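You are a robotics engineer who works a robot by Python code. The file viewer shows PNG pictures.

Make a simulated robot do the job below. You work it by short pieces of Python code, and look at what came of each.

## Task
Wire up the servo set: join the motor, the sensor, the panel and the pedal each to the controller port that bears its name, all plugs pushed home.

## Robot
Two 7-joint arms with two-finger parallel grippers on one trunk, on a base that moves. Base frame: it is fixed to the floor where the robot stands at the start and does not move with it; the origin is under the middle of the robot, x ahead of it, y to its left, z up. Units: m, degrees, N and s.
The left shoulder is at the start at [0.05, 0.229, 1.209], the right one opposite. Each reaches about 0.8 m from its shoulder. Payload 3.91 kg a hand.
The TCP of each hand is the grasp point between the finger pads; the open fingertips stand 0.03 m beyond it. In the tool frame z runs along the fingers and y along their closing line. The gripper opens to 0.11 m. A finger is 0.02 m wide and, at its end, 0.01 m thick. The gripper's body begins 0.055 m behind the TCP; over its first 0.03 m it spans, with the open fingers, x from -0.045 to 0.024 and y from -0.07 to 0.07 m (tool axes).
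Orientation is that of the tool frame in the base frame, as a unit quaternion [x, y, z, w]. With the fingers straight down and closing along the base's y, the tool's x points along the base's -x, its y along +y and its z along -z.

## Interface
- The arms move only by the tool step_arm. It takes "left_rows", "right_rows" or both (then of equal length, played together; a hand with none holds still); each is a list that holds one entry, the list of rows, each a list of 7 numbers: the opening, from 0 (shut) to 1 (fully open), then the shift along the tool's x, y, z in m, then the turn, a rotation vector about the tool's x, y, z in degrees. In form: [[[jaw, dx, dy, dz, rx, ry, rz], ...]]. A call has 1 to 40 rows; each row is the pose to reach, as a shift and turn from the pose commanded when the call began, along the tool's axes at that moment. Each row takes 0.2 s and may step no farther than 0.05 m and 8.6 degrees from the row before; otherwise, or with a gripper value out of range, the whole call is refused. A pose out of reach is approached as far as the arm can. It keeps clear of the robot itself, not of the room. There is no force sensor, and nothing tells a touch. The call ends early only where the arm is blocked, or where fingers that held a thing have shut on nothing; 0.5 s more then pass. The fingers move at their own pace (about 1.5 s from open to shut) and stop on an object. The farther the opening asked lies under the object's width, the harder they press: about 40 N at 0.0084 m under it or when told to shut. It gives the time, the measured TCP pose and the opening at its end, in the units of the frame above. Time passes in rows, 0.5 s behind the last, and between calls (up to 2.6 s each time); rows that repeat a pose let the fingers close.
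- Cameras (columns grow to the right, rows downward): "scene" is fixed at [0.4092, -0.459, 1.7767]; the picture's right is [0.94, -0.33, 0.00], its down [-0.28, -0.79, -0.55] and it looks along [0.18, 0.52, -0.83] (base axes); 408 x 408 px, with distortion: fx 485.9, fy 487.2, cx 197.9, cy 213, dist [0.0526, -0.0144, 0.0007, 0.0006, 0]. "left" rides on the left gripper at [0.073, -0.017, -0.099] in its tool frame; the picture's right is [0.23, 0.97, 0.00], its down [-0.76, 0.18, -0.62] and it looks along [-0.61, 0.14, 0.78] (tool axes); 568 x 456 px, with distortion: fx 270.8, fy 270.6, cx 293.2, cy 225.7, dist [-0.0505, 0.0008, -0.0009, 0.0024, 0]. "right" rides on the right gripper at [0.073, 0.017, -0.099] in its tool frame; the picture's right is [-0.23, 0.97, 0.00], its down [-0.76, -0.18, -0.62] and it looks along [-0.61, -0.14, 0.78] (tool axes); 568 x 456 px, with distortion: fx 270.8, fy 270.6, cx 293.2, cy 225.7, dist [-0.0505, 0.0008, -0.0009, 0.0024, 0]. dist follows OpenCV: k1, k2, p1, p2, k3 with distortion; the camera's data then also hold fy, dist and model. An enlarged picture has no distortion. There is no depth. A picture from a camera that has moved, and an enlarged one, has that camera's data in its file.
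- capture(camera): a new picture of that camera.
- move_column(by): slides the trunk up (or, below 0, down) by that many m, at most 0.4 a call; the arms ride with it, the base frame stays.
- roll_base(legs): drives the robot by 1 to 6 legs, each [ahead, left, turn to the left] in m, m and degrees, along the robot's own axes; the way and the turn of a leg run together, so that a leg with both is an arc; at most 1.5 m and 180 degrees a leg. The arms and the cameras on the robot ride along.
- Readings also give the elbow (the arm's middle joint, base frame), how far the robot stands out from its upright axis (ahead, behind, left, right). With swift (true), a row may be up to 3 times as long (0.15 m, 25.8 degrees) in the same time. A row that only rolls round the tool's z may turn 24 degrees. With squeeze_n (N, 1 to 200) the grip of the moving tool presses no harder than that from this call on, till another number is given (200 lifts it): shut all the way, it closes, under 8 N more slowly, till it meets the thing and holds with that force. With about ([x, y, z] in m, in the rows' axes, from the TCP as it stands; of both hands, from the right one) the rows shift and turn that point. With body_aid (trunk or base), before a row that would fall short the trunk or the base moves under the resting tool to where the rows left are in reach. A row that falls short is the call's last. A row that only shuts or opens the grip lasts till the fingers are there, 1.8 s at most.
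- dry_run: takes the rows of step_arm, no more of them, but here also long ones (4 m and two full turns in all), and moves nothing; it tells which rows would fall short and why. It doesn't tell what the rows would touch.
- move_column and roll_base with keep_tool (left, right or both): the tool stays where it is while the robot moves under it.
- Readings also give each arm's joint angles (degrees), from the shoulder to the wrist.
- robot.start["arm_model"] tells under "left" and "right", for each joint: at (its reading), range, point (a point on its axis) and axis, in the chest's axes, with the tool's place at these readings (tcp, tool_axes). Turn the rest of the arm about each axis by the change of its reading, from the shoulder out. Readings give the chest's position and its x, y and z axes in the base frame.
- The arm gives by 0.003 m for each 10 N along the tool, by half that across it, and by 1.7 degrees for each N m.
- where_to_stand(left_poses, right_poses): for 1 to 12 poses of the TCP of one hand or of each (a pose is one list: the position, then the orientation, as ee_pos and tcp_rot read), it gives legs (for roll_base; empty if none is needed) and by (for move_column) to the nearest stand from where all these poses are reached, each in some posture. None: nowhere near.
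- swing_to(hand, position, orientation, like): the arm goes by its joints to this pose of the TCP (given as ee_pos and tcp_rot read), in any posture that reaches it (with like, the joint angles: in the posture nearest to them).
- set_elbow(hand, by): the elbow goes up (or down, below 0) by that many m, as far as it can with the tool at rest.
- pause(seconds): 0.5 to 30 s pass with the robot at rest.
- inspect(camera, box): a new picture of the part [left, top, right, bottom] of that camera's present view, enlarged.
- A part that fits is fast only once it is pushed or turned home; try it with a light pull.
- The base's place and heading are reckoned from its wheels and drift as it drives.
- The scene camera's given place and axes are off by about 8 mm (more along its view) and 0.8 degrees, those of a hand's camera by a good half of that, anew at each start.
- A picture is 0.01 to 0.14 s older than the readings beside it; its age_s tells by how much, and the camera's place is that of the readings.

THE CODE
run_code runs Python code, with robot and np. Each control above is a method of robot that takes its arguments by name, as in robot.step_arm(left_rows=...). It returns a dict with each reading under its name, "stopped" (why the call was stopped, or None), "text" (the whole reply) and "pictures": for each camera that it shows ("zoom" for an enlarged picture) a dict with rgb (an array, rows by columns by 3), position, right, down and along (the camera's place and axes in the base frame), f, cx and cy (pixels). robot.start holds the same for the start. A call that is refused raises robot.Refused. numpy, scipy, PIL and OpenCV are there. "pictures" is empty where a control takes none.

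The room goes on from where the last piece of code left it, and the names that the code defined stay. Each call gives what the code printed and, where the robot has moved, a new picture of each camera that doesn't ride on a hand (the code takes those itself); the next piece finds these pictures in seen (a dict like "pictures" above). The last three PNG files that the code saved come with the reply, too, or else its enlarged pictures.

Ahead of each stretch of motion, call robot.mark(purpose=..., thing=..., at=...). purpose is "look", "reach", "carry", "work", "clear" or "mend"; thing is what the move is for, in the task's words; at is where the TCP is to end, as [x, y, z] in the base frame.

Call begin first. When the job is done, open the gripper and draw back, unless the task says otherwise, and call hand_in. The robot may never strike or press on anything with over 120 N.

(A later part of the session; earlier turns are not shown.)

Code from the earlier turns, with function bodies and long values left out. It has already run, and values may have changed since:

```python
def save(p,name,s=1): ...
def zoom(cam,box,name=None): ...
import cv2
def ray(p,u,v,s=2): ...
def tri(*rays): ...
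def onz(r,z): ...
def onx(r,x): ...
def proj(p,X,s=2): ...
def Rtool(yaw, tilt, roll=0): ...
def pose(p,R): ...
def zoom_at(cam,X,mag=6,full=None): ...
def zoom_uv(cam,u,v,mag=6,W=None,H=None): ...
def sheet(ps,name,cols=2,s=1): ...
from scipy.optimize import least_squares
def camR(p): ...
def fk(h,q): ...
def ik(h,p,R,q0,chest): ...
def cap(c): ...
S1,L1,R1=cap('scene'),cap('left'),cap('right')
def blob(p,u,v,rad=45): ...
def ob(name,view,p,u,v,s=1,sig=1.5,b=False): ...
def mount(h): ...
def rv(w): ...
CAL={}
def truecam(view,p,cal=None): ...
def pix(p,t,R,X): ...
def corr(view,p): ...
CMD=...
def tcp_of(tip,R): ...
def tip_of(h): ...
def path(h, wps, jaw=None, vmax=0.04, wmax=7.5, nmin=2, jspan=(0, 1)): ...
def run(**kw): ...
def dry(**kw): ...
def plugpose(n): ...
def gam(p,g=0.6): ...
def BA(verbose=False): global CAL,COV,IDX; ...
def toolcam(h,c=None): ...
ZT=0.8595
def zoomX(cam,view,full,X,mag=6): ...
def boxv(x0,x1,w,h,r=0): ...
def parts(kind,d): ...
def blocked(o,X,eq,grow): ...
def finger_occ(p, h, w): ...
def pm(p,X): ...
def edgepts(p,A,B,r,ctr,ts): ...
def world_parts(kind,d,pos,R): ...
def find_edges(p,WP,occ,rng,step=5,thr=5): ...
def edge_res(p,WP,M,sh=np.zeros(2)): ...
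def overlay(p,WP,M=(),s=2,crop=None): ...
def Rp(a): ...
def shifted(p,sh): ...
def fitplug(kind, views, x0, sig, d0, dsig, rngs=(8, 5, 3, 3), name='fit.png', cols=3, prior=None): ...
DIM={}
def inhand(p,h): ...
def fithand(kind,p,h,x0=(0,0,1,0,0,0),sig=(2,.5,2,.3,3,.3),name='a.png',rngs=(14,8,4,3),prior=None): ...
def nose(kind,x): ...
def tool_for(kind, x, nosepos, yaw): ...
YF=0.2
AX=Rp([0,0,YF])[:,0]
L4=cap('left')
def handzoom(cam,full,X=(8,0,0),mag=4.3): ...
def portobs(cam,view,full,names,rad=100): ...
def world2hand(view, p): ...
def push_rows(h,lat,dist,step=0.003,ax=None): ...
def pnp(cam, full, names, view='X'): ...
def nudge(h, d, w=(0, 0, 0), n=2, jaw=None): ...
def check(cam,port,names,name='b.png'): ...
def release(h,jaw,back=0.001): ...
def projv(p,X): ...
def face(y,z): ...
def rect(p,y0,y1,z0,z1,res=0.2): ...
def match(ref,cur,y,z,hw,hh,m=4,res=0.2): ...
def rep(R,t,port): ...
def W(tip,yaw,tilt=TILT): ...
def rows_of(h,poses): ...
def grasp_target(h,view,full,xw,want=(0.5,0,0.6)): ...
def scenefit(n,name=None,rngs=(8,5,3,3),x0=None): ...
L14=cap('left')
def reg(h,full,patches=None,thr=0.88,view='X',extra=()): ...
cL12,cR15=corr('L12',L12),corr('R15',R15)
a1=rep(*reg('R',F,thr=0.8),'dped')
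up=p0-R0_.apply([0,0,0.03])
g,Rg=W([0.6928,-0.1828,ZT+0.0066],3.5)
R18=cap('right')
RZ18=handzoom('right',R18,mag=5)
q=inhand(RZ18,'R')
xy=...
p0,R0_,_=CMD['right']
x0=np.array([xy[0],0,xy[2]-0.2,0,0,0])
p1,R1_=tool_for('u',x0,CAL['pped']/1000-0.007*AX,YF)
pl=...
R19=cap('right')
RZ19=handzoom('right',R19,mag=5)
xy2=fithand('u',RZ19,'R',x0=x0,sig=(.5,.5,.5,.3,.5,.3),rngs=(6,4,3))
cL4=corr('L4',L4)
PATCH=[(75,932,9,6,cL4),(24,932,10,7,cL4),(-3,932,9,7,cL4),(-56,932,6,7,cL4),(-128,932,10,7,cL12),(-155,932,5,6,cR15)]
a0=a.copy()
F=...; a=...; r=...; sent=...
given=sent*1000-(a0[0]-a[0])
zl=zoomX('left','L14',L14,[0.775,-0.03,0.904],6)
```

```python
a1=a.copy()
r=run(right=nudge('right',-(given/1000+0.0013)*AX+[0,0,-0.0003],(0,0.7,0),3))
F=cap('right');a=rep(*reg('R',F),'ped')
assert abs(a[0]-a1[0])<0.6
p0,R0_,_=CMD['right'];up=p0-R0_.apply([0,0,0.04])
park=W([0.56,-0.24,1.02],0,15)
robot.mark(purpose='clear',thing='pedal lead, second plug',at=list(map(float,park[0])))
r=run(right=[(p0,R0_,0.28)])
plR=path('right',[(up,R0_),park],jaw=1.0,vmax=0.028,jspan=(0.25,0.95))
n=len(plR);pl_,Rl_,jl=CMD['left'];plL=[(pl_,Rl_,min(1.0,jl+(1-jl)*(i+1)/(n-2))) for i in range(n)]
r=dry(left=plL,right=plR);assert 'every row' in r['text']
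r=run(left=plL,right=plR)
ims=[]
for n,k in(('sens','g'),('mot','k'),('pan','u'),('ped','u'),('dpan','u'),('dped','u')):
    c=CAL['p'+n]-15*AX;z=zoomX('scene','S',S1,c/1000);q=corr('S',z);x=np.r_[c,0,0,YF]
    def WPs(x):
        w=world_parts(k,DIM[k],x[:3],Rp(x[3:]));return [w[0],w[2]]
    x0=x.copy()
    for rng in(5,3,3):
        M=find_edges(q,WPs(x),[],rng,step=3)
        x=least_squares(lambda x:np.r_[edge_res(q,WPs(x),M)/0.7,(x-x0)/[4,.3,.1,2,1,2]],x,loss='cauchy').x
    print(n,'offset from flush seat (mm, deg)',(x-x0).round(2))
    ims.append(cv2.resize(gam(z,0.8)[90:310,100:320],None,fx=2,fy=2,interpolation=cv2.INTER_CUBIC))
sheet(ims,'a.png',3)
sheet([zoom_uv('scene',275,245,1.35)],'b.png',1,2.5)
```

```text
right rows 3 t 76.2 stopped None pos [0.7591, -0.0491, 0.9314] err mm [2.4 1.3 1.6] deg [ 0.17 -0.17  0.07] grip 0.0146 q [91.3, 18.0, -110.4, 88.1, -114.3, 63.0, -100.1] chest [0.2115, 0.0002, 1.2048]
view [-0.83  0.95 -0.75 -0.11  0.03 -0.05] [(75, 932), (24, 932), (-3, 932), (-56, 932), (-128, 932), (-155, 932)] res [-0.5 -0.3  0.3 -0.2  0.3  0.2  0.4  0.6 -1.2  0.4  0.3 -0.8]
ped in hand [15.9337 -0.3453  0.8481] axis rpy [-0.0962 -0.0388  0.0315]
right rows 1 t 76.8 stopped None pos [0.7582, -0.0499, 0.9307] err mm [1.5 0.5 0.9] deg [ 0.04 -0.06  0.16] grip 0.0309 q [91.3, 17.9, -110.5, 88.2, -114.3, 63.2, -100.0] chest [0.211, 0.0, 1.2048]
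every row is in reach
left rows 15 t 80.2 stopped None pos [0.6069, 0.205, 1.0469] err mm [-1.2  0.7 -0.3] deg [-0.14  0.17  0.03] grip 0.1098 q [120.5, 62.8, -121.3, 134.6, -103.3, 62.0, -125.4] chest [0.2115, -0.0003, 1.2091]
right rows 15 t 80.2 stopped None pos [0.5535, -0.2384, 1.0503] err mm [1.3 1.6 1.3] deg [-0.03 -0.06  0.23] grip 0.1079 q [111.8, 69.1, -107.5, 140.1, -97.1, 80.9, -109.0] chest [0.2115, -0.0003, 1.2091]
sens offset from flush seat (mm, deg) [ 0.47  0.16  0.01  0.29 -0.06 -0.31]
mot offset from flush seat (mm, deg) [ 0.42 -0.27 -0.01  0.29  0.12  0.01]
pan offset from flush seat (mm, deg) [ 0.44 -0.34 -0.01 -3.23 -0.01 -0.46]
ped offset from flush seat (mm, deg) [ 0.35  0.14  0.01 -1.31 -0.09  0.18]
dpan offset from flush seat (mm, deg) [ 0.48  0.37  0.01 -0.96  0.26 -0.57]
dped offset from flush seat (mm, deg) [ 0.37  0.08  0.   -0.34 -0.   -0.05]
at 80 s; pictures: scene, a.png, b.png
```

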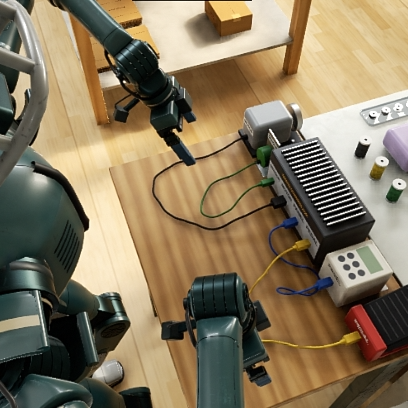

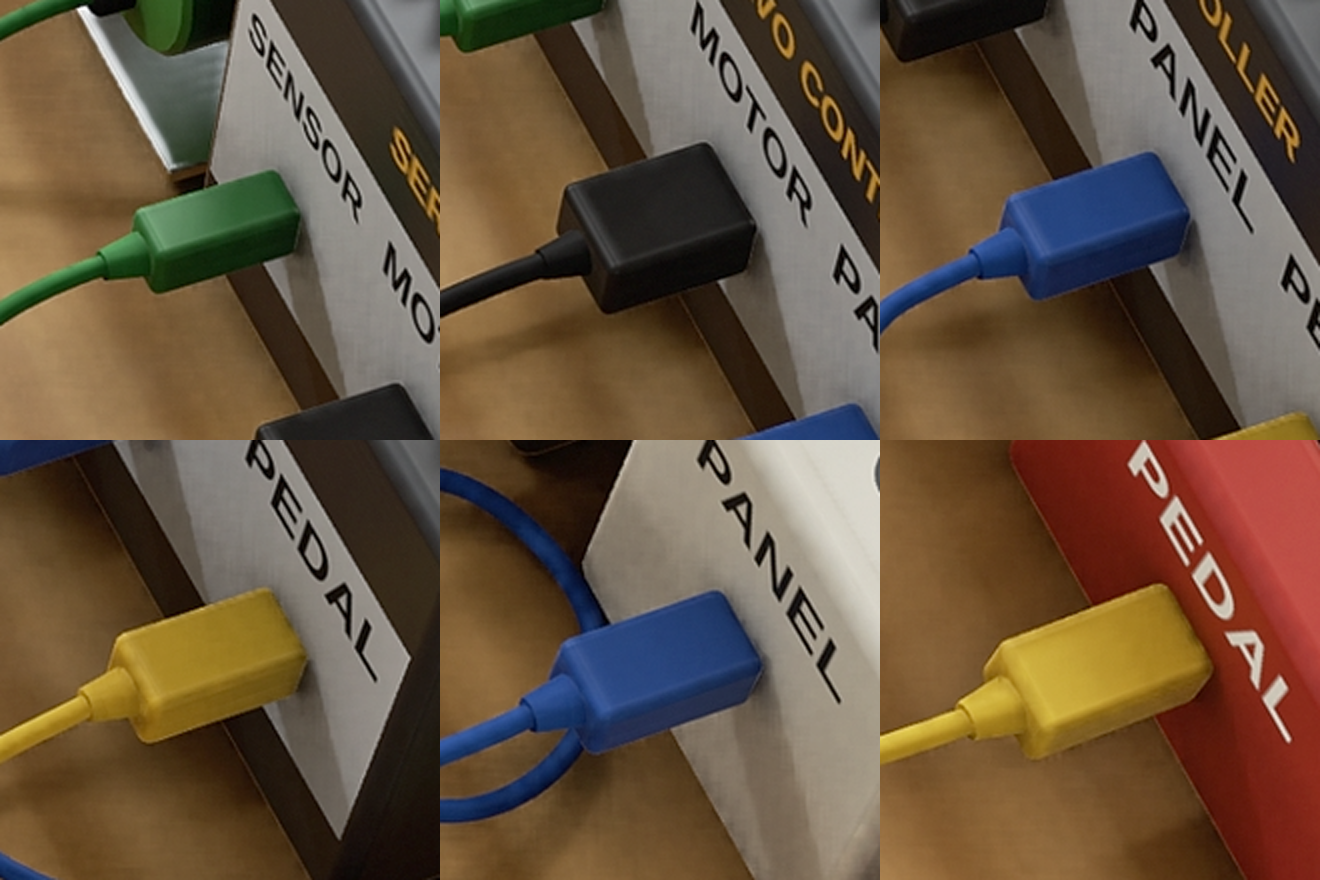

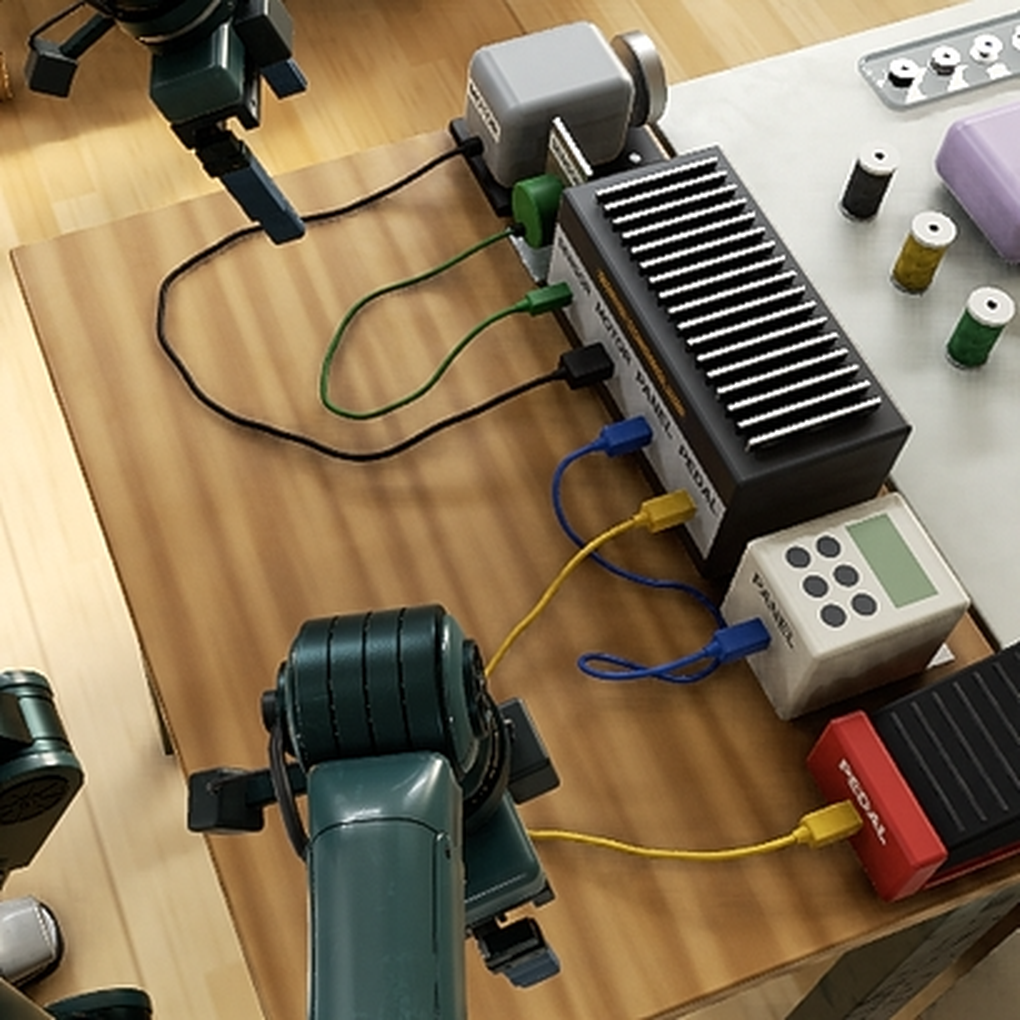

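Request:
hand_in()

```text
Handed in.
```

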